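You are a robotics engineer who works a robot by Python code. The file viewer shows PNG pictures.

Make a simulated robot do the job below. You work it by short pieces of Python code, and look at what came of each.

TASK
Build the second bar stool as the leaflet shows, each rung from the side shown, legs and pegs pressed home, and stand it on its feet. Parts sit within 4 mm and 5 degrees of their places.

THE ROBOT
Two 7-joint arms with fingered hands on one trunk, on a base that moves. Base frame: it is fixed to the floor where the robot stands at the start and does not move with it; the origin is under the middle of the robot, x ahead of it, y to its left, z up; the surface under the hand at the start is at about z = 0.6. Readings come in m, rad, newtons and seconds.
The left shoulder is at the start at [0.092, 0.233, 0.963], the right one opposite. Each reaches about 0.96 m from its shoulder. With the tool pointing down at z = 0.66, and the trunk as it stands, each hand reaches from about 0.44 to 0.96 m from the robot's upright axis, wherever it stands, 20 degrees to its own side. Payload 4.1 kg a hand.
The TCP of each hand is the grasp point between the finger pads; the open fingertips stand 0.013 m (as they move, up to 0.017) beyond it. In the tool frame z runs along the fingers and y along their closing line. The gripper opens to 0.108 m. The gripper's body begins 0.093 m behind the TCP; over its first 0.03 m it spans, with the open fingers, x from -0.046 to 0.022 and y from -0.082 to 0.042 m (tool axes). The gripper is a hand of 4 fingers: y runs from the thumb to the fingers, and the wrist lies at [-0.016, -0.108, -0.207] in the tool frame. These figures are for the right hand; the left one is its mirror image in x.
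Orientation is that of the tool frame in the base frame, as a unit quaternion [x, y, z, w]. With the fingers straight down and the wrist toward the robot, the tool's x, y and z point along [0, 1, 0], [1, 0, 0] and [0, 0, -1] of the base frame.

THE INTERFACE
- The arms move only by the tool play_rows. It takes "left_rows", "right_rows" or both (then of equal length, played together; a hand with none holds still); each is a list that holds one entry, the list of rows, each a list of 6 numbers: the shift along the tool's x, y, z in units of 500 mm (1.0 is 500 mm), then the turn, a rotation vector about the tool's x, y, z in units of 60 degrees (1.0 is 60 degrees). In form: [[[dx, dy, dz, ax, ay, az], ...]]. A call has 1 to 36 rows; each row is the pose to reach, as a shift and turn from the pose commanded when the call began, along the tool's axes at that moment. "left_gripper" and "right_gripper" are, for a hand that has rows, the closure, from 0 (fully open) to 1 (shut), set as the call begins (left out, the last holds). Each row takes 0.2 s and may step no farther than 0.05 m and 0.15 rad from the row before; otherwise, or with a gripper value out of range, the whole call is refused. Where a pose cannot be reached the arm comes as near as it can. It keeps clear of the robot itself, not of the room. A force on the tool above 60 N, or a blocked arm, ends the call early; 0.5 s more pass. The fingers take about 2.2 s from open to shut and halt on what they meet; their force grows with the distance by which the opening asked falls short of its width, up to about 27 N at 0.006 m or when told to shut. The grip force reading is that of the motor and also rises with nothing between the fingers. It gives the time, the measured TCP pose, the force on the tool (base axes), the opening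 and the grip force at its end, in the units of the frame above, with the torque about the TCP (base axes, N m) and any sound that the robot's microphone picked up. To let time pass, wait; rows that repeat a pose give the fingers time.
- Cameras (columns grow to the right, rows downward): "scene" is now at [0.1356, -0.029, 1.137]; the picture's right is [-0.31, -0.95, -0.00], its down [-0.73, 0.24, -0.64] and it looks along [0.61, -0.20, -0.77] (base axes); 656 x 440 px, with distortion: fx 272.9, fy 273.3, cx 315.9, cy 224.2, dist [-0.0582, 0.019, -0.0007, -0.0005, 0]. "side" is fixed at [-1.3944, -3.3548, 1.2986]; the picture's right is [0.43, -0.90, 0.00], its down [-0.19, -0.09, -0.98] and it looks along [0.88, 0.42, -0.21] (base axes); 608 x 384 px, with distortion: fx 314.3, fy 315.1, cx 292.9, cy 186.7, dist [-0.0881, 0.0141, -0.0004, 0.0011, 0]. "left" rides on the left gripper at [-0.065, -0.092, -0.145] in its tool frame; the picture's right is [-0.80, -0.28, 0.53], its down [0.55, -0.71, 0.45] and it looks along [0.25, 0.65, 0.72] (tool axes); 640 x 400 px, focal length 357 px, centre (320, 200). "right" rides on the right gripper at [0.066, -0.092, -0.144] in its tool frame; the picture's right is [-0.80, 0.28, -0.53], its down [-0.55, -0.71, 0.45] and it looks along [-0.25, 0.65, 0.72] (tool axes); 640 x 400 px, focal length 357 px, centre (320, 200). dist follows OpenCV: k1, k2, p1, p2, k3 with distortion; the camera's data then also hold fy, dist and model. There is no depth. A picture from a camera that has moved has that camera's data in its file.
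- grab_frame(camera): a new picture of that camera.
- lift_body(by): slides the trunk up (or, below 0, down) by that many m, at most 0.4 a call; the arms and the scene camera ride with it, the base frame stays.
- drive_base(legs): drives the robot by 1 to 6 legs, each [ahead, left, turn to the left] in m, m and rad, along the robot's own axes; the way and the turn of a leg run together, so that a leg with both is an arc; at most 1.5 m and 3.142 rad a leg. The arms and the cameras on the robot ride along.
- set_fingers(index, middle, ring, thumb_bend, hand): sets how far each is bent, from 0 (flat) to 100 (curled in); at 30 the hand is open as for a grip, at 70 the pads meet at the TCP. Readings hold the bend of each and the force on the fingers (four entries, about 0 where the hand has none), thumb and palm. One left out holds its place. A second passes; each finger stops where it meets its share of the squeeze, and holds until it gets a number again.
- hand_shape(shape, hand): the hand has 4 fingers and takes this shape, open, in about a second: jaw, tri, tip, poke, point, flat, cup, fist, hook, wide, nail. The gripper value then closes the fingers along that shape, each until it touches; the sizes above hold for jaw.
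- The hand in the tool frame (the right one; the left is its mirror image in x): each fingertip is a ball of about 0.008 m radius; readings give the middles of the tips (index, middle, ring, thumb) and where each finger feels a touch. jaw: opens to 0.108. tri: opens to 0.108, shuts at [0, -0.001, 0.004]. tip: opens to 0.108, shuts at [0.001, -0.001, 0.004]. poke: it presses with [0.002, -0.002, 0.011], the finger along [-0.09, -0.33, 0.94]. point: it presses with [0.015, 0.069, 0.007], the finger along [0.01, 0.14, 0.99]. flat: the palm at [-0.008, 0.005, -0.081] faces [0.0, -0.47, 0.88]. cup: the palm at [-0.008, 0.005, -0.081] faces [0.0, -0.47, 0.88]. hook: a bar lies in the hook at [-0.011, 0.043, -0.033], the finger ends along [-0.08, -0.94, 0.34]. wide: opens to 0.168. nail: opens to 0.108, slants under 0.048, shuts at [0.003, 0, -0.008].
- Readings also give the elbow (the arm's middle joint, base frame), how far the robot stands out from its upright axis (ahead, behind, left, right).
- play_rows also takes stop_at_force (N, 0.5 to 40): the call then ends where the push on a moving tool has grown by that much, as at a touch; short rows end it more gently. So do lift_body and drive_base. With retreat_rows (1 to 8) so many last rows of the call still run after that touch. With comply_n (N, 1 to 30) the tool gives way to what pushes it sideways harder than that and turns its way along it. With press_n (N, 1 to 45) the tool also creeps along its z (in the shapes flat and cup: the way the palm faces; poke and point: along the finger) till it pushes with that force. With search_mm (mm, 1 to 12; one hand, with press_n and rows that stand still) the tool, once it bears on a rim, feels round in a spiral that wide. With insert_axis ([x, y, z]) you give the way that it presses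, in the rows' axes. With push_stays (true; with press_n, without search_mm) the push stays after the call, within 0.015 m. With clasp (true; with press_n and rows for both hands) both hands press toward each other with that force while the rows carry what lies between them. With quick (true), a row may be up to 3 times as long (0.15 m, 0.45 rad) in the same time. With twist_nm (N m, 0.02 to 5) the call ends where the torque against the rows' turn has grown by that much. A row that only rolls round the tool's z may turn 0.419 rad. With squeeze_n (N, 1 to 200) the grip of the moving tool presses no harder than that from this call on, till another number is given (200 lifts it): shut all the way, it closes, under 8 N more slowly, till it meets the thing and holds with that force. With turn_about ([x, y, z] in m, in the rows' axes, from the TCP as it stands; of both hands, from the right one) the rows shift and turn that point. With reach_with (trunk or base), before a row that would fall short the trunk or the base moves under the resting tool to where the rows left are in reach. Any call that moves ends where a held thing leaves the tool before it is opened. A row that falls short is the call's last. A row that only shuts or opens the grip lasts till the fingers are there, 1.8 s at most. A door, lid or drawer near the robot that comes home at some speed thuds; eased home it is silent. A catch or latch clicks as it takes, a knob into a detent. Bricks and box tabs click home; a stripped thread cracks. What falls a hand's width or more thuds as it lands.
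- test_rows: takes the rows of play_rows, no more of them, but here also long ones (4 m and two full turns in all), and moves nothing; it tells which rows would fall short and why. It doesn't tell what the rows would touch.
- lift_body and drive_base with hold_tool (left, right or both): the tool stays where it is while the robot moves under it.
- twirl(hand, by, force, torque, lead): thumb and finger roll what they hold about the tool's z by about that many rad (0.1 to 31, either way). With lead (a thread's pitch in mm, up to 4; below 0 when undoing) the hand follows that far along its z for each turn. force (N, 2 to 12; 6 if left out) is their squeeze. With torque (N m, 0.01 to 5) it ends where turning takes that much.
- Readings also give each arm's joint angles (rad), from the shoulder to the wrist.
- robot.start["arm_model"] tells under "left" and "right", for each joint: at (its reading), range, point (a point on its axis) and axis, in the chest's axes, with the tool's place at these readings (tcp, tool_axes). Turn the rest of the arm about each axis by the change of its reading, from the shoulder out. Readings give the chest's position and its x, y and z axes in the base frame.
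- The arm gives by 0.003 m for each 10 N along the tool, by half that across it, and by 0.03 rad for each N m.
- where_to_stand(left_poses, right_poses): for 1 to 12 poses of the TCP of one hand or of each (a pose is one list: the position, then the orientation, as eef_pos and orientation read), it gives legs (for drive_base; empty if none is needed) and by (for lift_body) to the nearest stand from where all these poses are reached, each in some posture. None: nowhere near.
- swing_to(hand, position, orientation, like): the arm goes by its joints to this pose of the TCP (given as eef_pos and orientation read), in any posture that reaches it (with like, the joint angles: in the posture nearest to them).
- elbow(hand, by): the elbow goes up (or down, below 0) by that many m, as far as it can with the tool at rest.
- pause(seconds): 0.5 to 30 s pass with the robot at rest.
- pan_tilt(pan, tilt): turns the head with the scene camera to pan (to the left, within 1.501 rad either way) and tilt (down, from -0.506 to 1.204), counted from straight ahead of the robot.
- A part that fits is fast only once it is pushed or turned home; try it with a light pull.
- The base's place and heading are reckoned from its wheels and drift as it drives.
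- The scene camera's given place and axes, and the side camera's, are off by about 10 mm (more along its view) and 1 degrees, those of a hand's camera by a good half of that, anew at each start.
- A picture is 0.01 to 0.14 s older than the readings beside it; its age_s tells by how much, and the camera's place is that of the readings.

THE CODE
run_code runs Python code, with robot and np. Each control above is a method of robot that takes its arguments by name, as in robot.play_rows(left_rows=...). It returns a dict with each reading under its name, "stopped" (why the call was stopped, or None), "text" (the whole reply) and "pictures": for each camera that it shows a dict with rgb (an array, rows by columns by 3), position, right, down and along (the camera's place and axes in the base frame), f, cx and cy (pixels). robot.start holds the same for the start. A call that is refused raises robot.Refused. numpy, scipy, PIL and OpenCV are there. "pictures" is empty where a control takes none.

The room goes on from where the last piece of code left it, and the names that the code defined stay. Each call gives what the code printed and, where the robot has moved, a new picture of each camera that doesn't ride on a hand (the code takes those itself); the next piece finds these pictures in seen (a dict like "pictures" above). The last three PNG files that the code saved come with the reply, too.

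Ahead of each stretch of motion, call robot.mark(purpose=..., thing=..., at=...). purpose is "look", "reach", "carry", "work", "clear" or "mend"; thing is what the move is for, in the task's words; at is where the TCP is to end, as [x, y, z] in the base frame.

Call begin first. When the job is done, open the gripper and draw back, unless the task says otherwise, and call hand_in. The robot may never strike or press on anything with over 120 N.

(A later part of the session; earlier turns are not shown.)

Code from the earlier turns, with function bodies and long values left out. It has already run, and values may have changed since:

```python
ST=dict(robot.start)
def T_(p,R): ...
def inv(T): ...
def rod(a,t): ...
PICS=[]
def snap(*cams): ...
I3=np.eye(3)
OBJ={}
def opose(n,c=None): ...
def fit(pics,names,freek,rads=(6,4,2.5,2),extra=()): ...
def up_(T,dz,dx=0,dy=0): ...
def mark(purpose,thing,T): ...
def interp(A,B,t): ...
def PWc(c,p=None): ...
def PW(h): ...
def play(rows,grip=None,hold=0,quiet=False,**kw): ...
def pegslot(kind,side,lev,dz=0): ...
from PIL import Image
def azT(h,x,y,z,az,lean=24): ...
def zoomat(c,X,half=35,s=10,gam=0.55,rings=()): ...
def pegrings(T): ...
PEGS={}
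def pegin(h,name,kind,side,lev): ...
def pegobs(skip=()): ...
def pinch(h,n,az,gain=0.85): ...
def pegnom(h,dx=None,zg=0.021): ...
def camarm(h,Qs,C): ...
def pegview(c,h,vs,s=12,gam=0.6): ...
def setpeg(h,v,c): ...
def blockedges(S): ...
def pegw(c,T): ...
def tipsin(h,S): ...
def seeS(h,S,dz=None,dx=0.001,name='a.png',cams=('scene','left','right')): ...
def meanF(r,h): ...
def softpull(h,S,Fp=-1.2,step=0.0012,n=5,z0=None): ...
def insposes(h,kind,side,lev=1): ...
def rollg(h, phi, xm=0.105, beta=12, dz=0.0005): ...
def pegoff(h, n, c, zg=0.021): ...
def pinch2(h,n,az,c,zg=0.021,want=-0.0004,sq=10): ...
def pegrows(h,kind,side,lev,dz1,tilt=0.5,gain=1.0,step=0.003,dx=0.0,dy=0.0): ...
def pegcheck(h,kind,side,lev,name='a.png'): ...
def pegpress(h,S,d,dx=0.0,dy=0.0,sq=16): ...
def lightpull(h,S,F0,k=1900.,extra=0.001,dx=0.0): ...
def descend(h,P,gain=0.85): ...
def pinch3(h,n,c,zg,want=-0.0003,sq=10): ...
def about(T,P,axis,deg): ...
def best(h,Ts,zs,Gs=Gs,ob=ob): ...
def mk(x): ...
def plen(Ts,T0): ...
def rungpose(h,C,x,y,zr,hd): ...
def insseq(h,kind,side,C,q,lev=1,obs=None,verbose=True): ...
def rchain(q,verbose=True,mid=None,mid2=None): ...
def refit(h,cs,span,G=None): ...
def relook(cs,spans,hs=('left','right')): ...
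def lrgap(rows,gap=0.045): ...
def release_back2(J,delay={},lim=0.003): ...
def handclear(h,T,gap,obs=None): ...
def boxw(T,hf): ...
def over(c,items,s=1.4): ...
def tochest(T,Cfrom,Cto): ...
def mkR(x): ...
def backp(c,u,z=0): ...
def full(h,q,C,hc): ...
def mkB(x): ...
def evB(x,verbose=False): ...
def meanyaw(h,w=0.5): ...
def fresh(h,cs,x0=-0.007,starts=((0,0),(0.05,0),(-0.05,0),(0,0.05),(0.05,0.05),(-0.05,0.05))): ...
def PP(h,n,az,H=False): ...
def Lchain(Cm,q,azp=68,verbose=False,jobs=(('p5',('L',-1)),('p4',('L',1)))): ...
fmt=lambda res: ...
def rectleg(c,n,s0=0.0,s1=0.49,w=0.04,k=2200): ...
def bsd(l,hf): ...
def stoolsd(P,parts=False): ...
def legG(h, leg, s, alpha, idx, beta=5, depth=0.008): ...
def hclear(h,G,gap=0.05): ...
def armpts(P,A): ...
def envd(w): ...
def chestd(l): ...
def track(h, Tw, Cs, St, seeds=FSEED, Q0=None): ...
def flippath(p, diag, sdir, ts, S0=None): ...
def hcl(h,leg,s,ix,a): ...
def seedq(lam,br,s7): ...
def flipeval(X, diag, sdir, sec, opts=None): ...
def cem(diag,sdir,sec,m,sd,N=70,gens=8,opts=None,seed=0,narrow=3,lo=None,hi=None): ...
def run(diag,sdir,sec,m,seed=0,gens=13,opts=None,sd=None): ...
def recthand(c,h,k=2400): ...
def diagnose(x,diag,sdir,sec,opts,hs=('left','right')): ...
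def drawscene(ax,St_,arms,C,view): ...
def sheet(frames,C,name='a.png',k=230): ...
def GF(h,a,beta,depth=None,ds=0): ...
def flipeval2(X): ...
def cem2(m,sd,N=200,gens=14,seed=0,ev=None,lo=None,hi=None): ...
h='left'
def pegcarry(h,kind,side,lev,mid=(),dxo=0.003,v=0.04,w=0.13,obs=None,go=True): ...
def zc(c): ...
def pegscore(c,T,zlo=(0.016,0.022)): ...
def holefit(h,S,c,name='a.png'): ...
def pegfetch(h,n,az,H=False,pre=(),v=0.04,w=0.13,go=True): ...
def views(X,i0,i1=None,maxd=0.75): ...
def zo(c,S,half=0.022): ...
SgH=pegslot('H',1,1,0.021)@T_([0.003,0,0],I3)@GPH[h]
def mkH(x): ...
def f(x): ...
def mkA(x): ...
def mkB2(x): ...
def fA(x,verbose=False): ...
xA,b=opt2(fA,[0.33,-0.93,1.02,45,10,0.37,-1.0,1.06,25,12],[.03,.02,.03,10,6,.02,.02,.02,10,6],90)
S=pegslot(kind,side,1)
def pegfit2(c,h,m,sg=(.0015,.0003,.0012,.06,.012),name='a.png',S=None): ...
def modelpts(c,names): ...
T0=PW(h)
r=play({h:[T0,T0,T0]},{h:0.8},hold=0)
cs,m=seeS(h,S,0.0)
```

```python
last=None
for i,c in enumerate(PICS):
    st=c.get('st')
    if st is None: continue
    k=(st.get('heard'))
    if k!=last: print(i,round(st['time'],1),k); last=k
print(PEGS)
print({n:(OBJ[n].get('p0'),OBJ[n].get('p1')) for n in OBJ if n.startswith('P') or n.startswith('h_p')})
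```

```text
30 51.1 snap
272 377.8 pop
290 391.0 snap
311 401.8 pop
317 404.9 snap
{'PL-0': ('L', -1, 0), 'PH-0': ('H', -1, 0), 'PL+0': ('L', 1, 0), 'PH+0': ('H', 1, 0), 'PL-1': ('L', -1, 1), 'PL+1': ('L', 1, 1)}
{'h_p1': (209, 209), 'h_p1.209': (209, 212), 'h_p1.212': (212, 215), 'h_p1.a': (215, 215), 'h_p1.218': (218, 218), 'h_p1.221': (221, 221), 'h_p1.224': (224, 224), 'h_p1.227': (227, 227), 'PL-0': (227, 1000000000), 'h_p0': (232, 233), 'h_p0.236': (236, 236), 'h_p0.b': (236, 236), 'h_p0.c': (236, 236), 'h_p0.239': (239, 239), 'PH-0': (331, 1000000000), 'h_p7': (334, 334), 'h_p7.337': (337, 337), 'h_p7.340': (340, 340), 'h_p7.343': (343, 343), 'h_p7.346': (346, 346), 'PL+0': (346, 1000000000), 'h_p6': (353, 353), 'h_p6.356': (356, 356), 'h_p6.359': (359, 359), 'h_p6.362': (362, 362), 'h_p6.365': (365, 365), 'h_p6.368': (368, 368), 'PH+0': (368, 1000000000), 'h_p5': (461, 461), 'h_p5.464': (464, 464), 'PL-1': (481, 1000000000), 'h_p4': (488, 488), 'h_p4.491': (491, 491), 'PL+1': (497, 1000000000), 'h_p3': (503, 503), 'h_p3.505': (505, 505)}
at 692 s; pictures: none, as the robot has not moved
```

```python
def series(i0,i1,h,Sx):
    for i in range(i0,i1):
        c=PICS[i]
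        if c['cam']!=h: continue
        st=c['st']; tips=np.array(st[h+'_fingertips'])
        try: P=PWc(c)
        except Exception as e: print(i,e); continue
        tp=np.array([(inv(Sx)@P@np.r_[t,1])[:3] for t in tips[[0,3]]])
        if np.linalg.norm(tp.mean(0))>0.06: continue
        print(i,round(st['time'],1),'F',np.round(st[h+'_ft_force'],1),'mean',st.get(h+'_mean force'),'gap',st[h+'_finger_gap'],'grip',st[h+'_gripper_force'],'mid',(tp.mean(0)*1000).round(1),'d',((tp[1]-tp[0])*1000).round(1),st.get('heard'))
for nm,(k_,s_,l_) in PEGS.items():
    print(nm)
    for hh in('left','right'): series(205,510,hh,pegslot(k_,s_,l_))
print('now'); series(500,len(PICS),'left',S)
```

```text
d [  2.5 -21.9   0.1] snap
253 366.0 F [-0.3 -0.4 -0.4] mean [-0.18, 0.13, -0.05] gap 0.0162 grip 0.0 mid [ 0.8  0.8 28.6] d [  0.3 -32.8   1.6] snap
256 368.0 F [-0.1  0.   0.3] mean [0.1, 0.04, 0.11] gap 0.0107 grip 12.0 mid [-2.8 -0.5 29.2] d [  1.4 -23.6   0.3] snap
259 369.9 F [-0.3 -0.3  0.3] mean [0.1, 0.04, 0.11] gap 0.0108 grip 11.9 mid [ 0.7 -0.4 24.6] d [  1.5 -23.6   0.3] snap
262 371.9 F [-0.7 -0.9  3.4] mean [0.1, 0.04, 0.11] gap 0.0089 grip 20.2 mid [-0.2 -0.3 22.8] d [  2.1 -24.7   0.7] snap
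265 373.8 F [ 2.1 -3.1 16.1] mean [0.1, 0.04, 0.11] gap 0.0093 grip 20.2 mid [ 1.1 -0.6 19.3] d [  2.2 -22.8   0. ] snap
268 375.1 F [ 5.1 -0.8  0.4] mean [0.1, 0.04, 0.11] gap 0.009 grip 19.8 mid [ 0.5 -0.9 21.5] d [  2.2 -22.8   0.1] snap
271 376.8 F [ 0.1  0.4 -0.2] mean [0.1, 0.04, 0.11] gap 0.0088 grip 20.1 mid [-0.2 -1.1 28.6] d [  3.9 -23.1  -0. ] snap
274 377.8 F [ 0.4 -0.2 -0.1] mean [0.1, 0.04, 0.11] gap 0.0093 grip 10.0 mid [ 0.2 -1.1 36.4] d [  2.7 -24.8  -0. ] pop
277 379.5 F [-0.3 -0.4  0.7] mean [0.1, 0.04, 0.11] gap 0.009 grip 20.0 mid [ 0.3 -0.6 26.3] d [  3.5 -24.2  -1.6] pop
280 381.8 F [-3.9  0.8 20.2] mean [0.1, 0.04, 0.11] gap 0.0097 grip 20.4 mid [-0.4 -0.1 22.1] d [  3.7 -22.9  -1.1] pop
283 383.1 F [ 2.4 -0.3 22.1] mean [0.1, 0.04, 0.11] gap 0.0096 grip 20.4 mid [-0.3  0.2 22.1] d [  2.3 -23.2  -1.4] pop
286 387.1 F [-0.7  0.1  0.2] mean [0.1, 0.04, 0.11] gap 0.0208 grip 0.1 mid [-1.5 -0.4 27.3] d [  1.  -34.5   0.6] pop
289 389.1 F [ 0.2 -0.6 -0.2] mean [0.11, -0.21, -0.08] gap 0.0113 grip 9.2 mid [-0.4 -1.2 26.4] d [  2.8 -24.7   0.1] pop
292 391.0 F [-3.4 -0.4 13.4] mean [0.11, -0.21, -0.08] gap 0.0132 grip 15.8 mid [ 4.4 -0.5 22.3] d [  0.4 -23.8  -0. ] snap
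295 391.9 F [-1.   0.5  0.3] mean [0.11, -0.21, -0.08] gap 0.0131 grip 16.4 mid [ 3.6 -1.2 24.1] d [  1.5 -24.7   0.4] snap
298 393.0 F [ 0.1 -0.1  0.3] mean [0.11, -0.21, -0.08] gap 0.013 grip 16.2 mid [ 0.5 -0.3 24.2] d [  2.6 -24.6   1.3] snap
301 395.3 F [-0.6 -0.8 -1.9] mean [-0.61, -0.5, -0.34] gap 0.0123 grip 16.1 mid [ 1.3 -0.  25.4] d [  2.6 -24.6   1.3] snap
304 397.2 F [-1.6  0.7 -0.7] mean [-0.61, -0.5, -0.34] gap 0.0126 grip 15.4 mid [ 2.8  0.7 30.9] d [  2.6 -24.6   1.3] snap
307 398.8 F [-0.2  0.6 -0.7] mean [-0.07, -0.12, 0.31] gap 0.0182 grip 0.1 mid [ 1.2  0.5 29.5] d [  1.9 -30.    0.7] snap
310 400.4 F [ 0.9 -1.2  0.4] mean [0.22, 0.11, 0.35] gap 0.012 grip 15.9 mid [ 0.5  0.5 31.1] d [  2.3 -24.5   0.2] snap
313 401.8 F [-0.1  0.7  0. ] mean [-0.06, -0.2, -0.04] gap 0.0104 grip 15.6 mid [ 1.5 -0.3 36.4] d [  1.  -23.9   0.6] pop
316 403.2 F [-0.1 -0.4  4.2] mean [-0.06, -0.2, -0.04] gap 0.0104 grip 16.1 mid [ 0.5 -0.2 28.2] d [  0.9 -23.9   0.6] pop
319 404.9 F [-1.4  0.   9. ] mean [-0.38, -0.12, 8.89] gap 0.0105 grip 17.0 mid [ 0.4 -0.7 22.1] d [  0.9 -23.9   0.6] snap
322 406.2 F [-0.1 -2.1 14.4] mean [-0.54, -1.27, 13.88] gap 0.0106 grip 15.7 mid [ 0.5 -0.6 21.4] d [  0.9 -23.9   0.6] snap
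325 407.6 F [ 1.3 -0.8  4.7] mean [-0.79, -1.29, 4.9] gap 0.0105 grip 15.9 mid [ 0.3 -0.6 22.4] d [  1.  -23.9   0.6] snap
326 408.6 F [ 1.  -1.5 -1.1] mean [0.09, -0.87, -1.75] gap 0.0101 grip 16.2 mid [-0.7 -0.6 23.8] d [  1.  -23.9   0.6] snap
330 408.6 F [ 1.  -1.5 -1.1] mean [0.09, -0.87, -1.75] gap 0.0101 grip 16.2 mid [-0.7 -0.6 23.8] d [  1.  -23.9   0.6] snap
333 410.6 F [ 0.  -0.6 -0.3] mean [0.09, -0.87, -1.75] gap 0.024 grip 0.0 mid [ 5.8 -0.8 45.9] d [  1.2 -39.6   0.6] snap
PL+0
335 416.0 F [-0.6 -0.7  0.4] mean [0.16, -0.11, 0.39] gap 0.0092 grip 9.6 mid [ 2.5  1.  40. ] d [ 1.8 24.2  0.3] snap
338 417.7 F [0.1 0.  3.1] mean [0.16, -0.11, 0.39] gap 0.0093 grip 10.5 mid [ 3.  -1.6 27.1] d [ 1.8 24.2  0.5] snap
341 419.7 F [-0.6  2.4  8.5] mean [0.02, 1.96, 8.24] gap 0.0085 grip 15.9 mid [ 2.  -1.1 20.5] d [ 4.3 23.2  0.9] snap
344 420.6 F [-0.4  0.3 -0.5] mean [-0.02, 0.51, -1.35] gap 0.0083 grip 16.5 mid [ 2.3 -0.2 21.9] d [ 4.3 23.2  1. ] snap
PH+0
335 416.0 F [-0.6 -0.7  0.4] mean [0.16, -0.11, 0.39] gap 0.0092 grip 9.6 mid [-28.9  30.4   3.9] d [-24.2   1.8   0.3] snap
338 417.7 F [0.1 0.  3.1] mean [0.16, -0.11, 0.39] gap 0.0093 grip 10.5 mid [-26.4  30.9  -8.9] d [-24.2   1.8   0.5] snap
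341 419.7 F [-0.6  2.4  8.5] mean [0.02, 1.96, 8.24] gap 0.0085 grip 15.9 mid [-26.8  29.9 -15.6] d [-23.2   4.3   0.9] snap
344 420.6 F [-0.4  0.3 -0.5] mean [-0.02, 0.51, -1.35] gap 0.0083 grip 16.5 mid [-27.7  30.2 -14.2] d [-23.2   4.3   1. ] snap
354 433.2 F [-0.2  0.6 -0.2] mean [-0.12, 0.1, -0.03] gap 0.0095 grip 9.5 mid [ 2.5 -0.2 42.6] d [ 0.8 23.9  0.3] snap
357 435.0 F [-0.4  0.2  3.6] mean [-0.12, 0.1, -0.03] gap 0.0094 grip 10.5 mid [ 1.7 -0.1 36. ] d [ 1.  23.9  0.3] snap
360 436.0 F [ 0.7  0.1 -0.2] mean [-0.12, 0.1, -0.03] gap 0.0097 grip 10.4 mid [ 0.7 -0.2 38.9] d [ 1.4 25.1 -0.2] snap
363 438.2 F [0.2 0.2 0.1] mean [-0.12, 0.1, -0.03] gap 0.0101 grip 10.3 mid [ 1.1 -1.1 28.4] d [ 1.4 25.1 -0.2] snap
366 440.3 F [ 1.3 -1.3 14.6] mean [0.43, -1.28, 14.44] gap 0.0105 grip 15.4 mid [ 0.5  0.5 22.1] d [ 1.1 23.8  0.8] snap
369 445.0 F [0.2 0.3 0. ] mean [1.49, -0.73, -1.03] gap 0.0263 grip 0.1 mid [ 4.8 -1.7 45.5] d [ 1.5 41.   0.4] snap
PL-1
462 626.3 F [ 1.  -0.6  0.2] mean [-0.19, -0.14, 0.12] gap 0.0125 grip 5.0 mid [ 4.2  2.8 42.2] d [ 1.1 26.4 -0.5] snap
465 628.7 F [0.8 0.  1.4] mean [-0.19, -0.14, 0.12] gap 0.0088 grip 9.6 mid [ 4.7 -2.1 25.2] d [ 0.6 23.8 -0.3] snap
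468 630.6 F [ 0.6 -0.6 -0.7] mean [-0.19, -0.14, 0.12] gap 0.0205 grip 0.0 mid [ 3.4 -0.9 26. ] d [ 1.2 36.8  1.2] snap
471 631.1 F [ 0.2 -0.8  0. ] mean [-0.19, -0.14, 0.12] gap 0.0205 grip 0.0 mid [ 2.5 -1.2 26.9] d [ 1.3 36.8  1.3] snap
474 632.2 F [0.9 2.6 0.1] mean [0.64, 1.28, 0.99] gap 0.0092 grip 6.7 mid [-0.4 -0.8 27.8] d [ 2.7 24.9  0.7] snap
476 634.3 F [ 0.2 -0.9  9.4] mean [0.19, -1.37, 9.96] gap 0.0087 grip 16.3 mid [-0.2 -0.5 21.6] d [ 2.3 23.8 -0.1] snap
478 635.6 F [ 0.2  1.6 10.9] mean [0.53, 0.9, 10.96] gap 0.0087 grip 16.3 mid [-0.1 -0.4 19.9] d [ 2.3 23.8 -0.1] snap
480 639.7 F [-0.6 -1.8  0.2] mean [0.41, -1.61, -0.12] gap 0.0078 grip 7.5 mid [ 0.2  1.  22.2] d [ 1.3 24.1  0.8] snap
482 642.2 F [ 0.1 -0.8  1. ] mean [0.41, -1.61, -0.12] gap 0.028 grip 0.1 mid [ 8.4 -0.7 42.6] d [ 2.5 43.2  0.6] snap
PL+1
489 651.0 F [-0.5  0.4 -0.7] mean [0.0, 0.2, 0.18] gap 0.01 grip 9.8 mid [ 3.  -1.  42.6] d [ 1.8 24.7 -1.3] snap
492 652.9 F [-0.4  0.3  1.5] mean [0.0, 0.2, 0.18] gap 0.0101 grip 9.5 mid [ 0.6 -0.7 33.5] d [ 0.9 23.6  0.7] snap
494 654.8 F [0.5 0.2 6.1] mean [0.0, 0.2, 0.18] gap 0.0098 grip 9.9 mid [ 0.6 -1.5 25.3] d [ 0.9 23.6  0.6] snap
496 656.5 F [ 0.3  6.  10.8] mean [-0.16, 5.12, 11.08] gap 0.0095 grip 16.0 mid [ 0.8 -1.1 19.3] d [ 2.8 23.2 -0.3] snap
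498 660.0 F [-0.6  0.4 -0.1] mean [0.14, 0.76, -2.75] gap 0.0251 grip 0.0 mid [ 8.9 -1.  39.4] d [ 1.5 43.1  2.1] snap
now
506 676.8 F [ 1.1 -0.6 -0.5] mean [0.16, -0.08, 0.22] gap 0.0088 grip 4.6 mid [-0.6 -1.4 44.9] d [ 1.2 23.3  1.9] snap
509 679.2 F [-0.8  0.4 -0.7] mean [0.16, -0.08, 0.22] gap 0.0091 grip 10.3 mid [-2.7 -2.2 28.1] d [ 1.9 23.9  1.3] snap
511 679.2 F [-0.8  0.4 -0.7] mean [0.16, -0.08, 0.22] gap 0.0091 grip 10.3 mid [-2.6 -2.1 28.1] d [ 1.9 23.9  1.3] snap
514 681.8 F [0.7 0.3 0.8] mean [0.16, -0.08, 0.22] gap 0.0222 grip 0.1 mid [ 0.9 -3.9 28.3] d [ 1.6 39.2  1.9] snap
517 683.3 F [ 0.4  0.  -0.1] mean [-0.16, -0.27, -0.03] gap 0.012 grip 9.6 mid [ 1.4 -1.  30.1] d [ 1.9 25.   0.7] snap
520 685.6 F [0.4 0.9 8.1] mean [1.87, -0.56, 8.24] gap 0.0119 grip 15.7 mid [-1.1 -2.  23.6] d [ 3.1 23.8  1.9] snap
523 686.9 F [-1.7  0.4 -0.8] mean [-2.12, 0.0, 0.21] gap 0.0109 grip 16.3 mid [ 0.   0.3 24.4] d [ 1.1 23.8  2.5] snap
526 688.2 F [-2.1  0.1 -0.3] mean [-2.02, 0.34, -0.02] gap 0.0108 grip 16.2 mid [ 0.1 -0.8 25.4] d [ 1.1 23.8  2.6] snap
529 689.6 F [ 3.1 -4.2  0.5] mean [0.34, -0.9, 0.23] gap 0.01 grip 16.3 mid [-1.9 -1.9 27.8] d [10.3 17.6 -2.8] snap
532 691.9 F [ 0.2 -0.3 -0.2] mean [-2.72, 1.6, 2.6] gap 0.0205 grip 0.1 mid [ 3.3 -5.4 24.2] d [ 2.2 39.5  2.1] snap
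at 692 s; pictures: none, as the robot has not moved
```

```python
Sx=pegslot('H',-1,0); X=Sx[:3,3]+[0,0,0.022]
ims=[]
for i in (292,301,304,307,310,322):
    c=PICS[i]; ims.append(zoomat(c,X,44,5,0.5,pegw(c,Sx)+[(blockedges(Sx),(0,255,0))]))
Image.fromarray(np.vstack([np.hstack(ims[:3]),np.hstack(ims[3:])])).save('a.png')
```

```text
at 692 s; pictures: a.png
```

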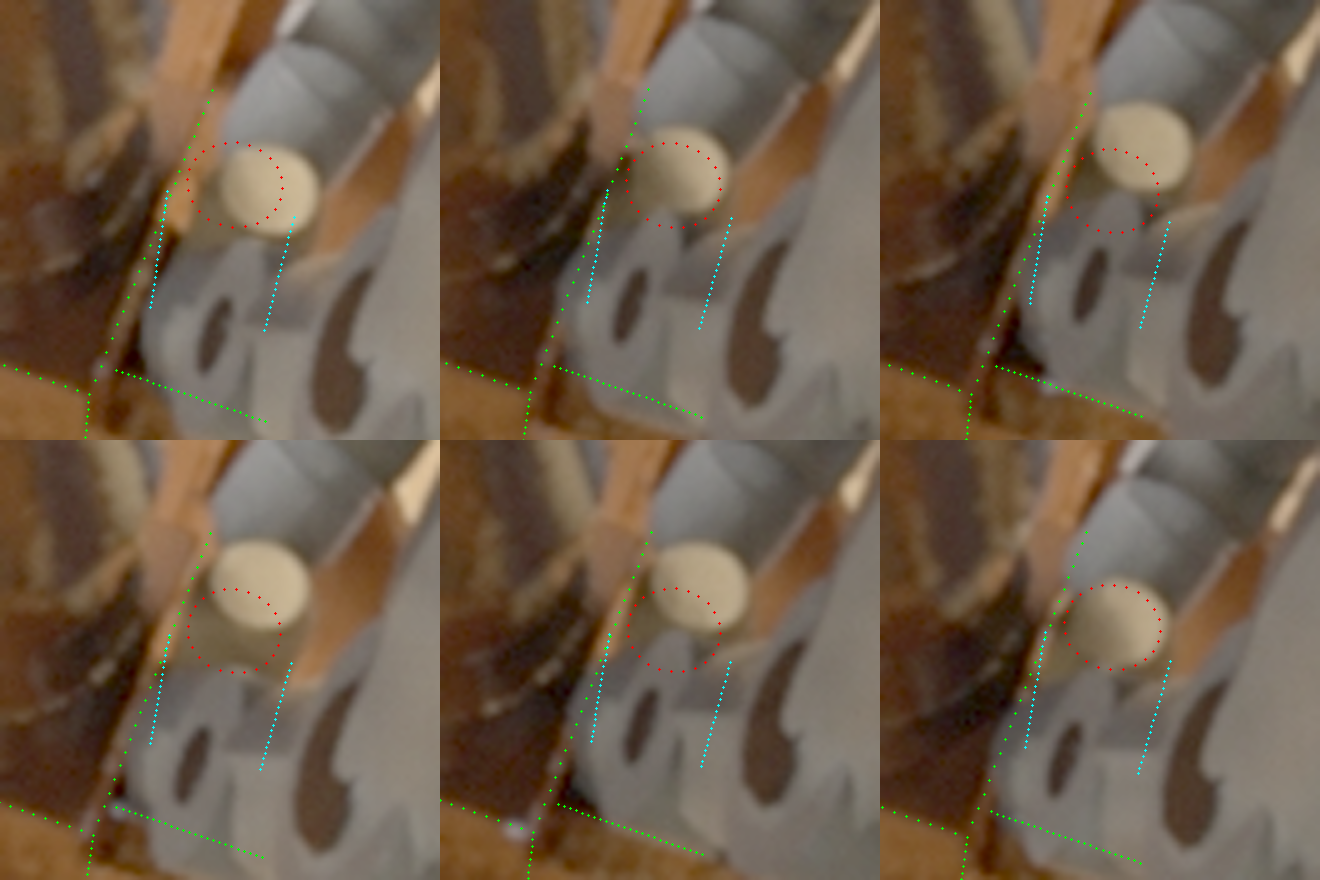

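```python
def freefit(c,S,name='b.png',m=None):
    def TT(v): return S@T_([v[0],v[1],0],rod([0,1,0],v[3])@rod([1,0,0],v[4]))@T_([0,0,v[2]],I3)
    m=np.array([0,0,0.001,0,0.]); sg=np.array([.0005,.0005,.004,.03,.03])
    sc=lambda v: pegscore(c,TT(v))-0.5*(((v-m)/sg)**2).sum()
    rs=np.random.RandomState(0); pop=[(sc(m),m)]
    for i in range(500): v=m+sg*rs.randn(5); pop.append((sc(v),v))
    for s_ in(.4,.2,.1):
        pop.sort(key=lambda x:-x[0]); pop=pop[:8]
        for i in range(200): v=pop[i%8][1]+sg*s_*rs.randn(5); pop.append((sc(v),v))
    v=max(pop,key=lambda x:x[0])[1]; print('  free fit',(v[:3]*1000).round(1),np.degrees(v[3:]).round(1)); return TT(v)
c=[c for c in cs if c['cam']==h][0]; T=freefit(c,S)
T0=PW(h); T1=T0.copy(); T1[:3,3]+=S[:3,:3]@np.array([-0.0028,0.0030,-0.0012])
mark('reach','peg',T1)
r=play({h:[interp(T0,T1,0.6),T1]},hold=0)
cs,m=seeS(h,S,0.0); c=[c for c in cs if c['cam']==h][0]; T=freefit(c,S)
```

```text
free fit [-0.4  0.   0.7] [ 3.2 -0.1]
t 692.8 stopped: None base [-0.0479, -0.6304, -0.729] chest z 1.4171
  left [0.5781, -0.7995, 1.0333] F [0.3, 0.3, -0.8] M [0.02, 0.0, -0.01] gap 0.0205 grip 0.0 ff [0.0, 0.0, 0.0, 0.0, 0.1, 0.0] q [1.005, 1.15, -1.283, 1.518, 2.267, -0.932, -0.738]
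  err left [ 1.9 -2.7 -2.3  0.3 -0.2 -9.6]
[]
pics [(534, 'scene'), (535, 'left'), (536, 'right')]
median resid 0.44 px 1866
  tips [[-3.5, -21.1, 23.4], [-1.3, 18.4, 25.5]] mid [-2.4 -1.3 24.4]
  free fit [ 0.9 -0.1  0.1] [0.9 1.8]
at 693 s; pictures: scene, side, a.png
```

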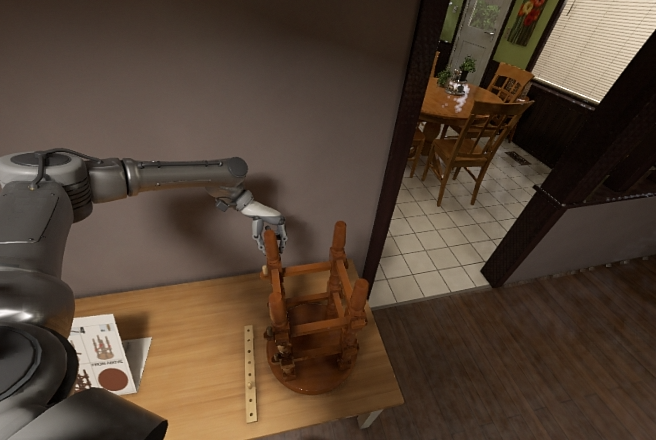

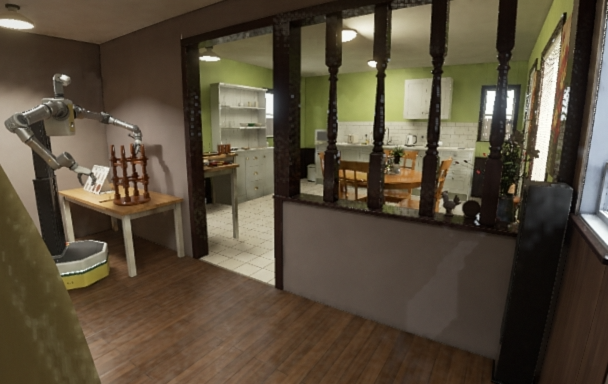

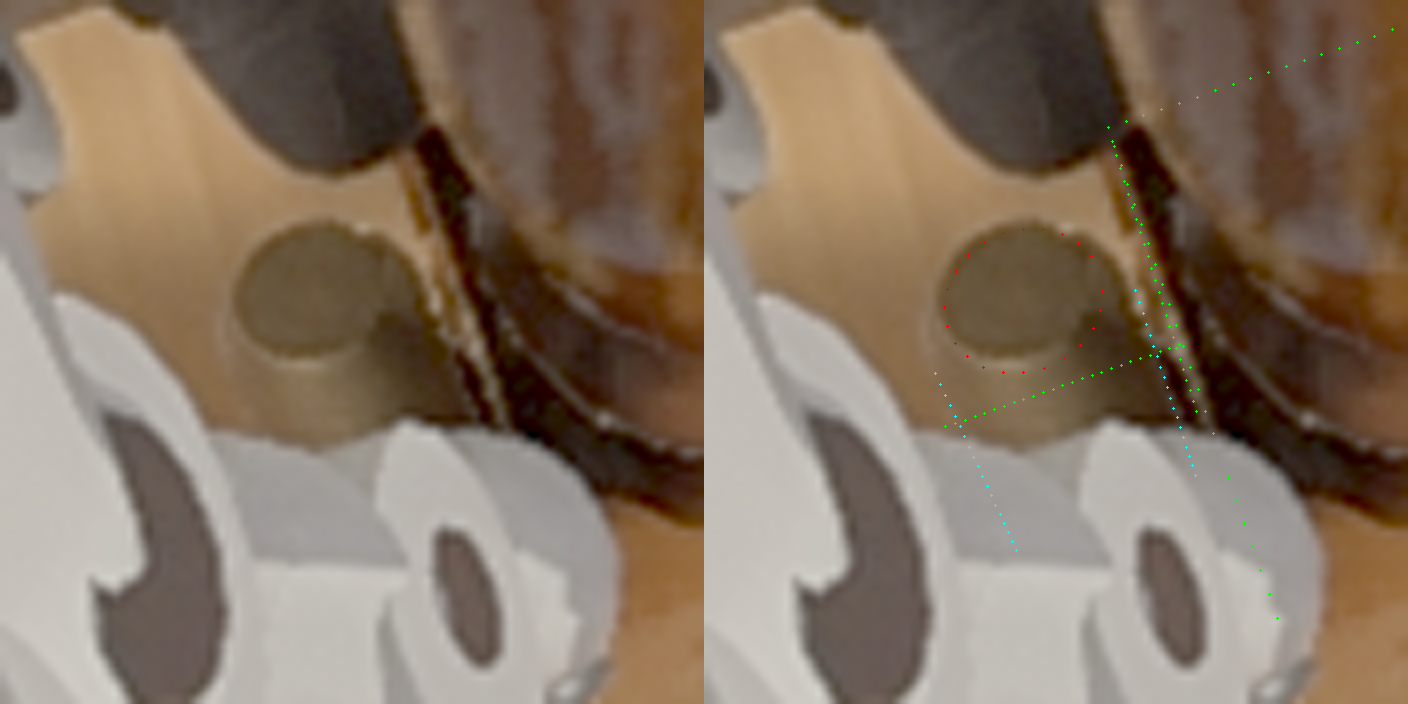

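```python
T0=PW(h); T1=T0.copy(); T1[:3,3]+=S[:3,:3]@np.array([0.0027,-0.0003,-0.0016])
mark('reach','peg',T1)
r=play({h:[interp(T0,T1,0.7),T1]},{h:1.0},hold=3,squeeze_n=9)
cs,m=seeS(h,S,0.0); c=[c for c in cs if c['cam']==h][0]; T=holefit(h,S,c,'b.png')
```

```text
t 694.3 stopped: None base [-0.0479, -0.6304, -0.729] chest z 1.4183
  left [0.5791, -0.7993, 1.0317] F [-1.9, 0.6, 0.7] M [-0.01, 0.02, 0.01] gap 0.0074 grip 9.1 ff [8.1, 0.0, 0.1, 0.0, 7.9, 0.0] q [1.002, 1.143, -1.279, 1.503, 2.269, -0.941, -0.747]
  err left [ 0.8 -2.4 -0.8 -0.3 -0.5 -9.8]
['left_mean force: [-1.39, 0.22, 0.23]', 'right_mean force: [-0.18, -0.05, -0.09]']
pics [(537, 'scene'), (538, 'left'), (539, 'right')]
median resid 0.42 px 1876
  tips [[-2.8, -11.4, 22.9], [-0.6, 12.9, 24.6]] mid [-1.7  0.8 23.7]
  holefit: at hole [-0.6  0. ] dz 4.0 tilt out 2.0 side -1.9 pinch in peg frame [-1.9 -0.  19.7]
at 694 s; pictures: scene, side, a.png, b.png
```

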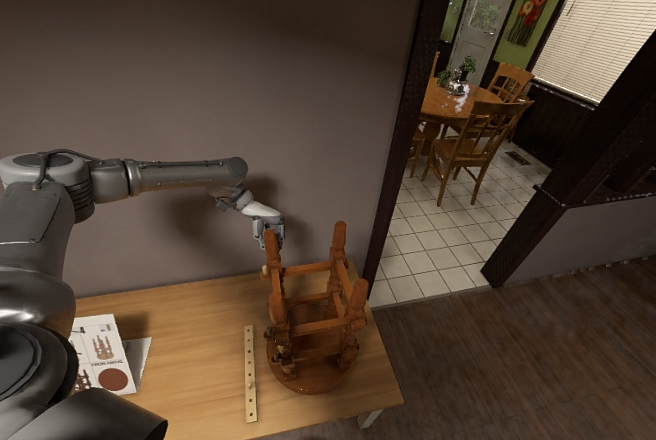

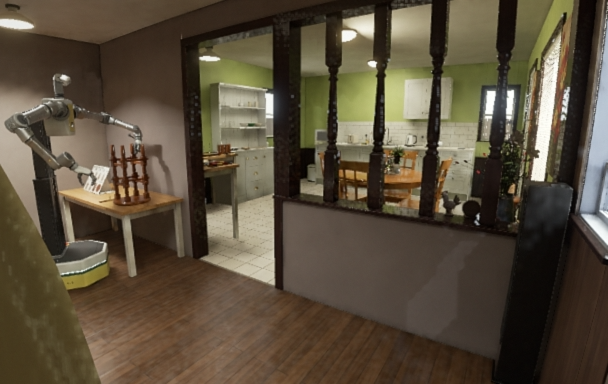

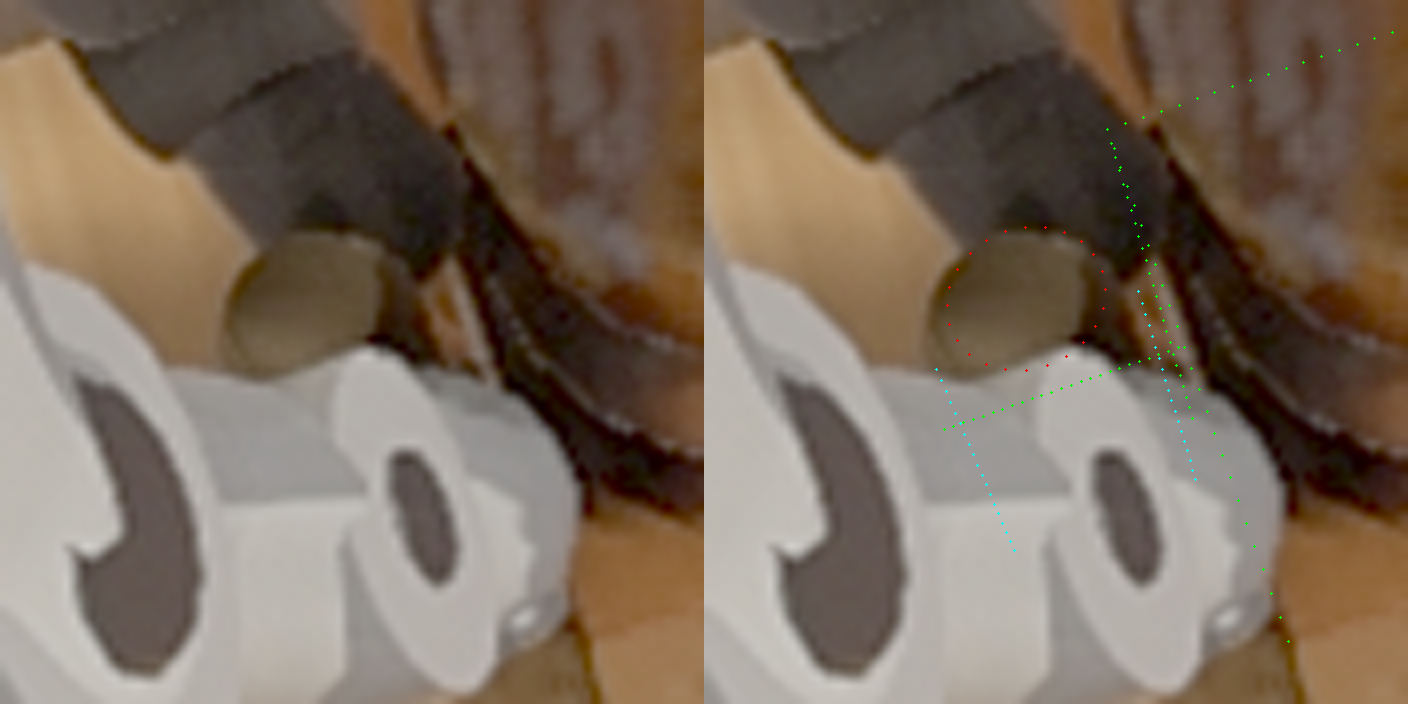

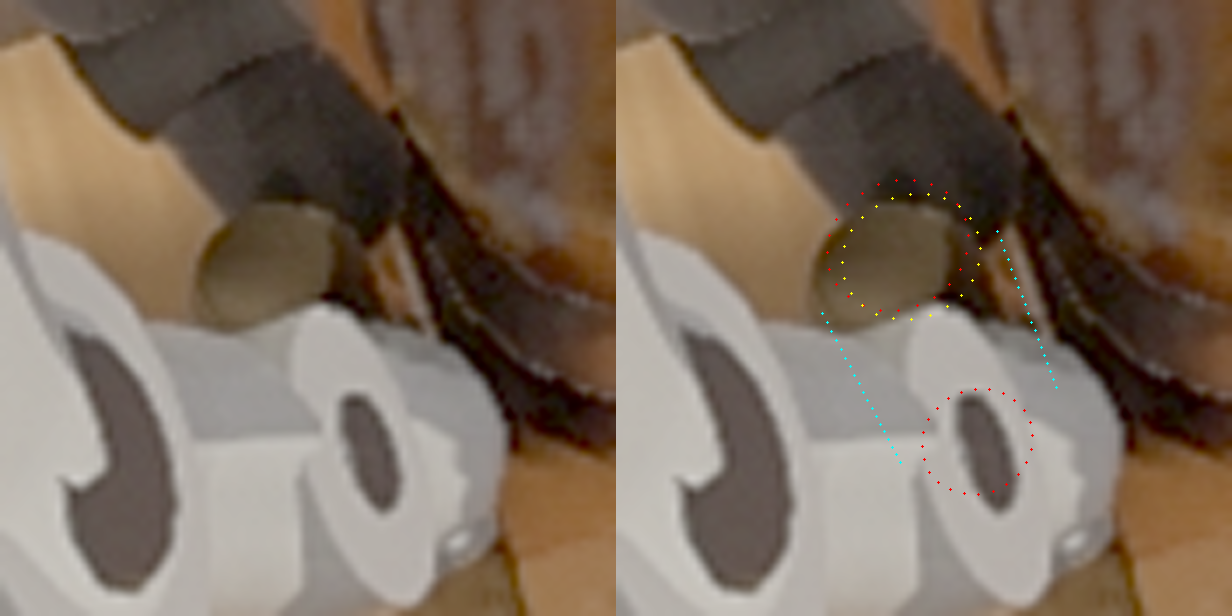

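```python
T0=PW(h); mark('work','light pull on the peg',up_(T0,0.002))
r=play({h:[up_(T0,0.0006*i) for i in range(1,7)]},stop_at_force=1.3)
print('rose',((PW(h)-T0)[:3,3]*1000).round(1))
cs,m=seeS(h,S,0.0)
```

```text
t 696.0 stopped: stopped in row 6 (left hand): the force on the tool changed by as much as was asked; the commanded pose now lies on the row's line, as far along as the tool got base [-0.0479, -0.6305, -0.729] chest z 1.4183
  left [0.5798, -0.7998, 1.033] F [-0.8, 0.1, 0.1] M [0.04, 0.02, -0.02] gap 0.0058 grip 8.5 ff [8.2, 0.1, 0.0, 0.1, 8.0, 0.1] q [1.004, 1.143, -1.278, 1.504, 2.267, -0.941, -0.744]
  err left [-0.4 -0.9  1.6 -0.5 -0.1 -9. ]
["stopped in row 6 (left hand): the force on the tool changed by as much as was asked; the commanded pose now lies on the row's line, as far along as the tool got"]
rose [0.4 0.9 2. ]
pics [(540, 'scene'), (541, 'left'), (542, 'right')]
median resid 0.47 px 1882
  tips [[-2.3, -11.2, 23.7], [-0.1, 12.8, 25.4]] mid [-1.2  0.8 24.6]
at 696 s; pictures: scene, side, a.png
```

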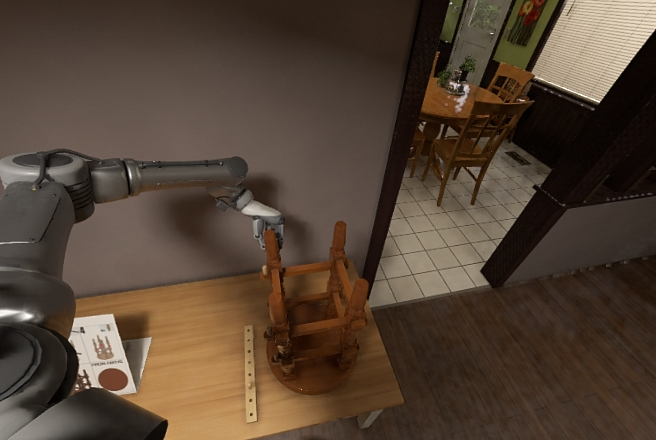

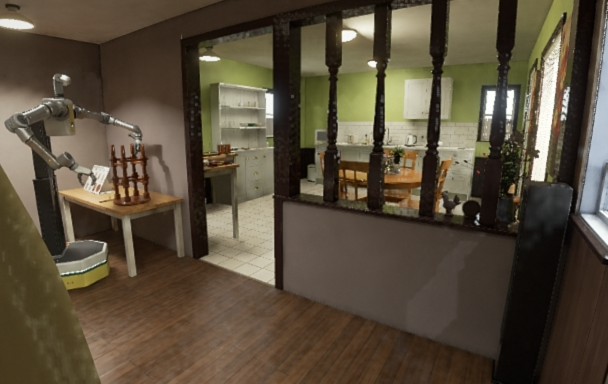

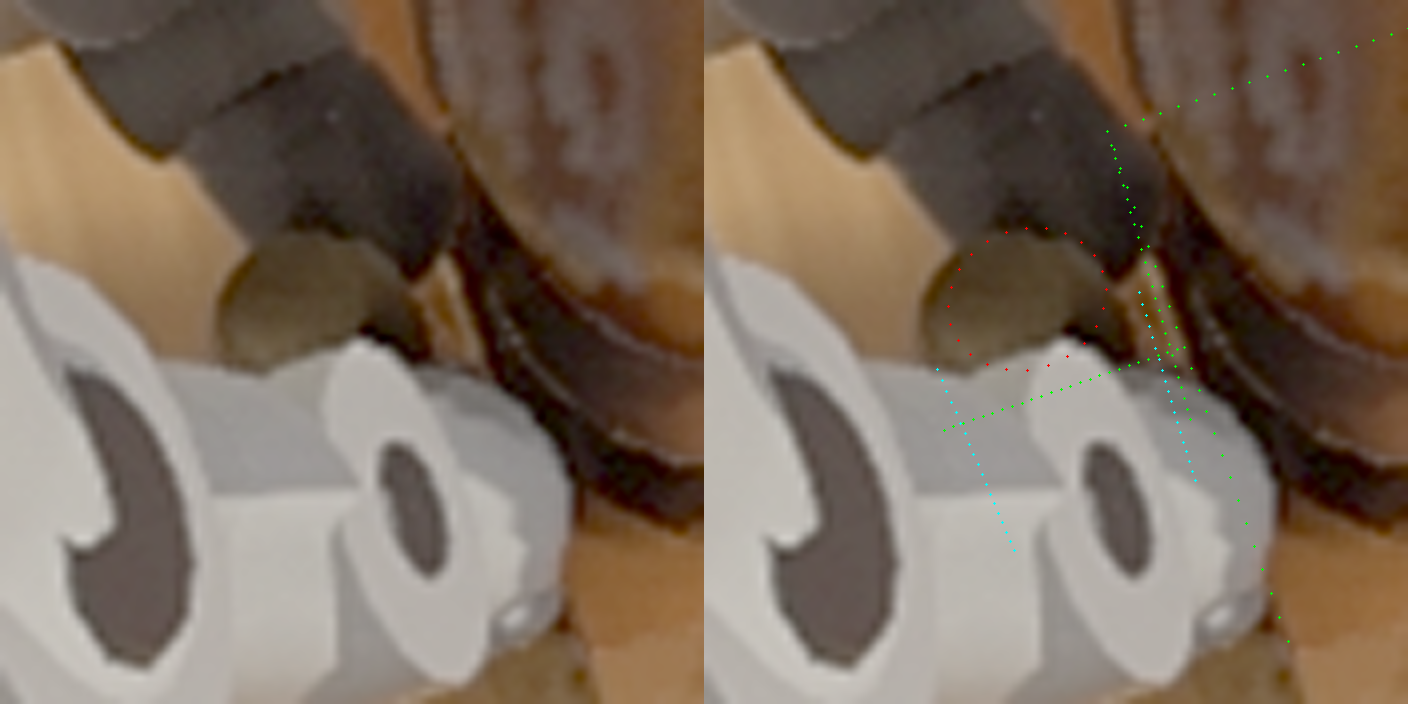

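```python
pegin('left','PH+1','H',1,1)
T0=PW(h)
Ta=up_(T0,0.018); Ta[:3,3]+=S[:3,0]*0.006
pre=[Ta,up_(SgH,.004,.014,.008),azT(h,*xA[5:10]),azT(h,0.28,-0.93,0.93,20,15)]
o=pegfetch(h,'p2',30,True,pre=pre,go=False); print(o['where'])
```

```text
  l n19 m0.57 e0.0002 q6max-0.07 dq0.22 slack0.001 [ 0.06  0.87 -0.99  1.4   2.   -0.29 -0.94] {'L+1+1': (-0.003, 0, 0), 'H+1': (0.02, 0, 0), 'PL+1': (0.03, 3, 0), 'PH+1': (0.002, 0, 0)}
(0, 'L+1+1', 8, 0.013)
at 696 s; pictures: none, as the robot has not moved
```

```python
T0=PW(h); Ta=up_(T0,0.020); Ta[:3,3]+=S[:3,0]*0.007
mark('clear','peg',Ta)
r=play({h:[T0,T0,interp(T0,Ta,0.35),Ta]},{h:0.77})
cs,m=seeS(h,S,0.0); c=[c for c in cs if c['cam']==h][0]; T=freefit(c,S)
```

```text
t 698.0 stopped: None base [-0.0479, -0.6304, -0.729] chest z 1.4182
  left [0.5859, -0.8014, 1.0522] F [0.1, 0.5, 1.0] M [-0.01, -0.02, 0.0] gap 0.0276 grip 0.1 ff [0.0, 0.0, 0.1, 0.0, 0.0, 0.0] q [1.023, 1.161, -1.26, 1.508, 2.272, -0.972, -0.726]
  err left [ 0.8 -0.6 -0.5 -2.   0.6 -7.6]
[]
pics [(543, 'scene'), (544, 'left'), (545, 'right')]
median resid 0.43 px 1904
  tips [[5.4, -21.6, 43.8], [7.0, 19.7, 44.6]] mid [ 6.2 -0.9 44.2]
  free fit [-0.5 -0.4  1.7] [2.9 0.3]
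at 698 s; pictures: scene, side, a.png
```

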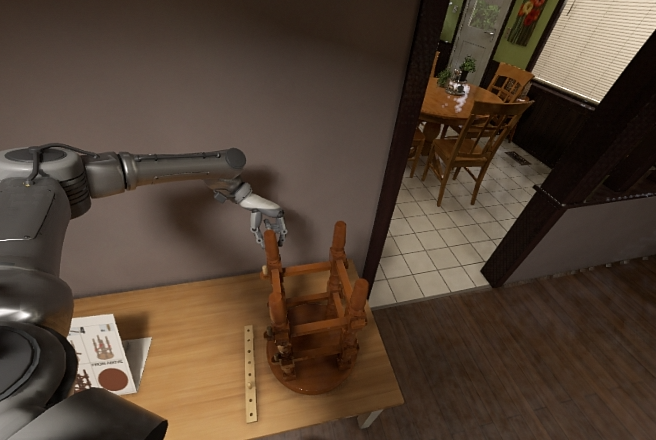

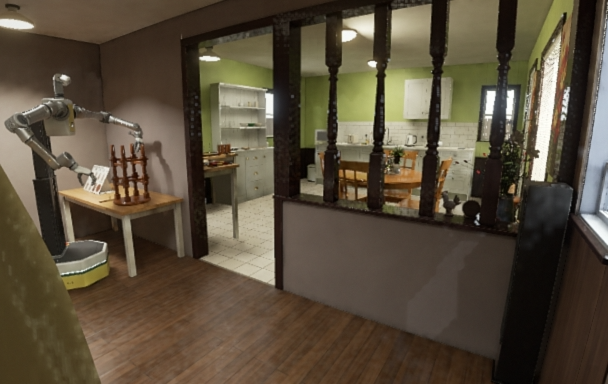

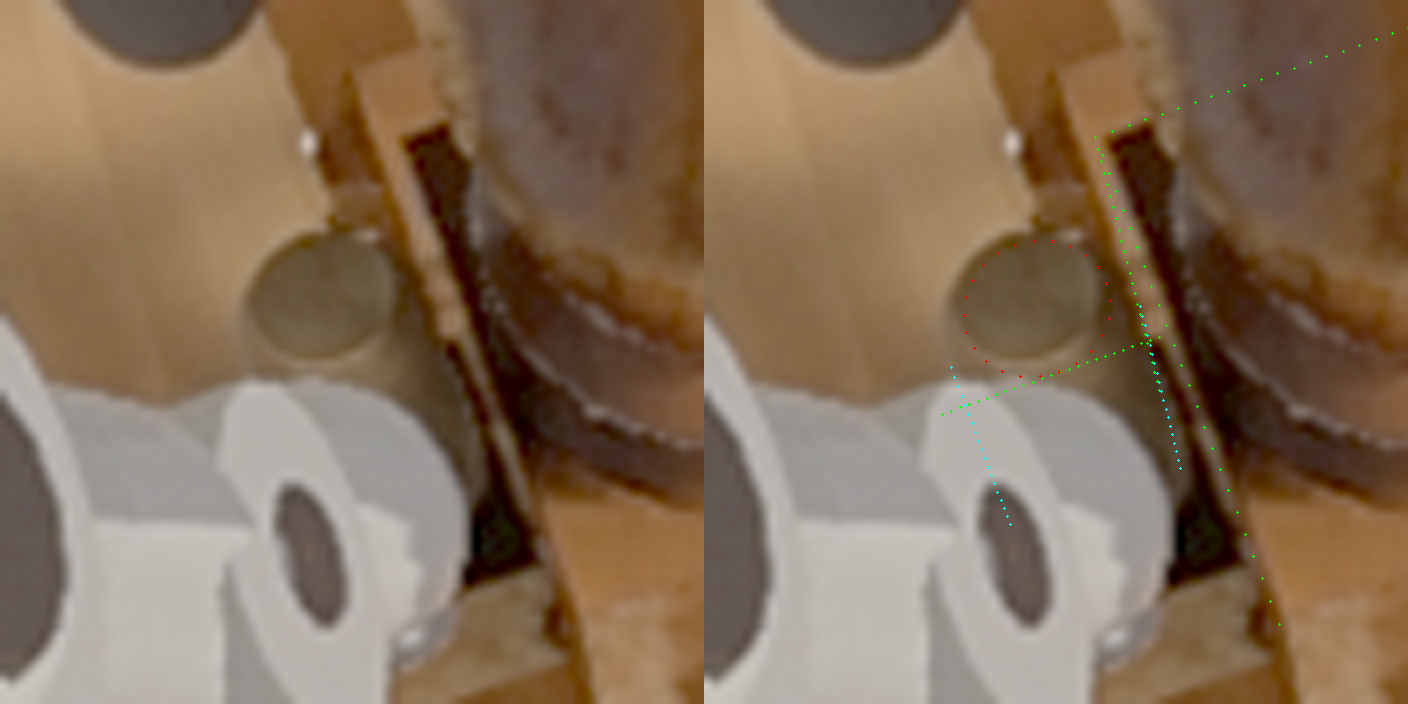

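```python
pre=[up_(SgH,.006,.016,.010),azT(h,*xA[5:10]),azT(h,0.28,-0.93,0.93,20,15)]
o=pegfetch(h,'p2',30,True,pre=pre,go=False); print(o['where'])
cs,o_=pegfetch(h,'p2',30,True,pre=pre)
```

```text
l n18 m0.57 e0.0002 q6max-0.07 dq0.19 slack0.001 [ 0.06  0.87 -0.98  1.4   1.99 -0.29 -0.93] {'L+1+1': (0.003, 0, 0), 'PH+1': (0.011, 0, 0)}
(0, 'PH+1', 0, 0.011)
  l n18 m0.57 e0.0002 q6max-0.07 dq0.19 slack0.001 [ 0.06  0.87 -0.98  1.4   1.99 -0.29 -0.93] {'L+1+1': (0.003, 0, 0), 'PH+1': (0.011, 0, 0)}
t 702.6 stopped: None base [-0.0479, -0.6304, -0.729] chest z 1.4181
  left [0.3907, -0.6145, 0.6792] F [-1.2, -0.3, 0.1] M [0.02, 0.03, -0.01] gap 0.0276 grip 0.1 ff [0.1, 0.0, 0.0, 0.0, 0.0, 0.0] q [0.058, 0.874, -0.979, 1.412, 2.007, -0.288, -0.935]
  err left [ 1.3 -0.3 -2.5  2.8 -4.5 -5.6]
[]
pics [(546, 'scene'), (547, 'left')]
median resid 0.34 px 988
[-1.47 -1.61 -2.48  0.02 -0.15  0.07]
pics [(548, 'scene'), (549, 'left')]
median resid 0.33 px 964
  off [ 0.99  1.32 -0.21 -0.08 -0.23  0.05] [-0.1, -0.6, 0.5]
  peg shift [ 0.6 -1.4] offset from pinch (x,y,z) mm [-1.1 -0.1  0.2]
at 704 s; pictures: scene, side, a.png
```

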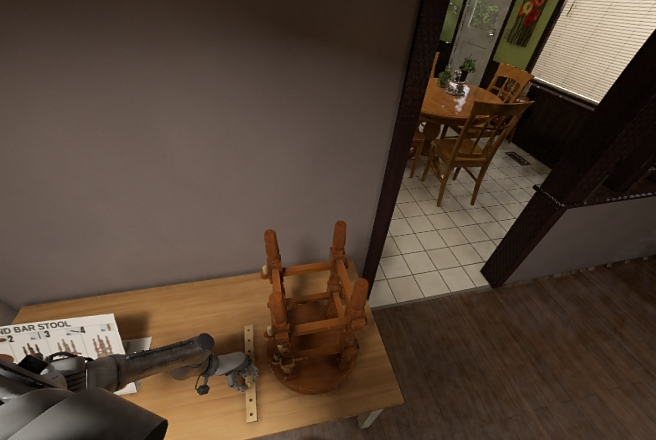

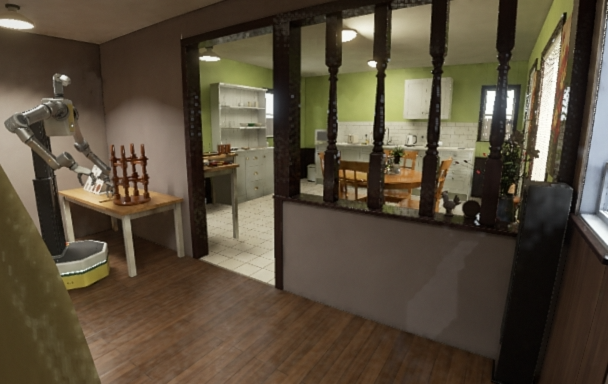

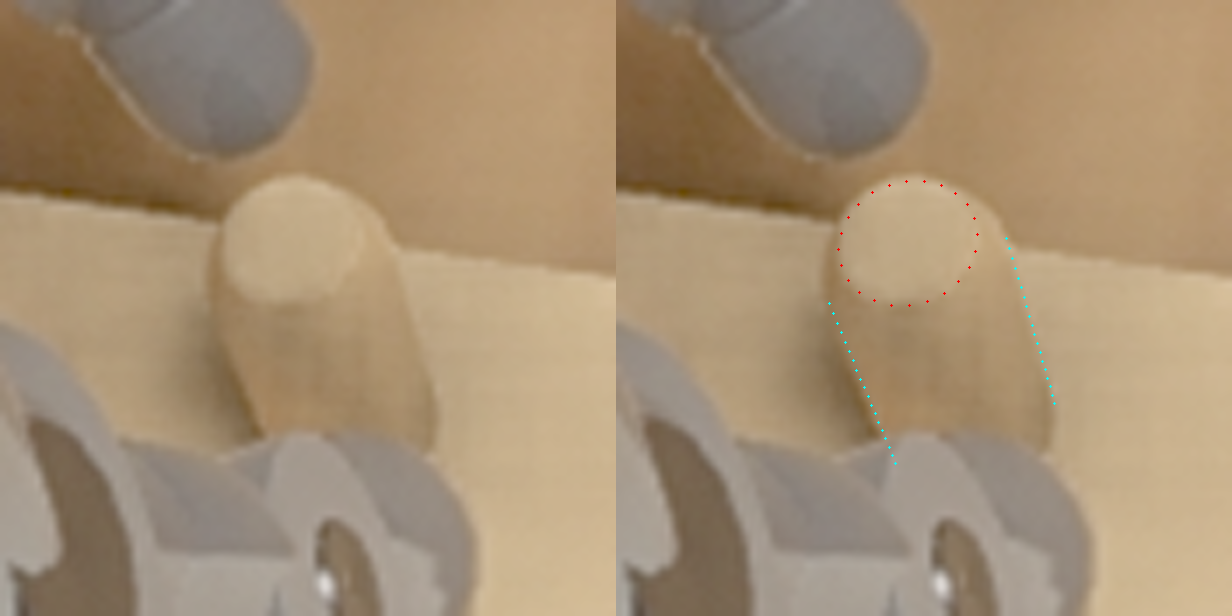

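```python
Tp,o_,Gf=pegoff(h,'p2',cs[1],0.024)
T0=PW(h); T1=T0.copy(); T1[:3,3]+=Gf[:3,:3]@np.array([o_[0]-0.0005,0,0])
mark('reach','peg',T1); r=play({h:[T1]},{h:0.80},quiet=True)
cs=snap('scene',h); fit(cs,None,[],(3,2,2)); Tp,o_,Gf=pegoff(h,'p2',cs[1],0.024); c=cs[1]
X=opose('p2')[:3,3]+[0,0,0.022]; Image.fromarray(np.hstack([zoomat(c,X,44,7,0.5),zoomat(c,X,44,7,0.5,pegw(c,Tp))])).save('a.png')
Image.fromarray(c['rgb']).resize((1280,800),Image.BICUBIC).save('b.png')
```

```text
peg shift [ 0.6 -1.4] offset from pinch (x,y,z) mm [-1.1 -0.1  0.2]
pics [(550, 'scene'), (551, 'left')]
median resid 0.40 px 988
  peg shift [-0.2 -0.6] offset from pinch (x,y,z) mm [-0.5 -0.7 -0.4]
at 704 s; pictures: scene, side, a.png, b.png
```

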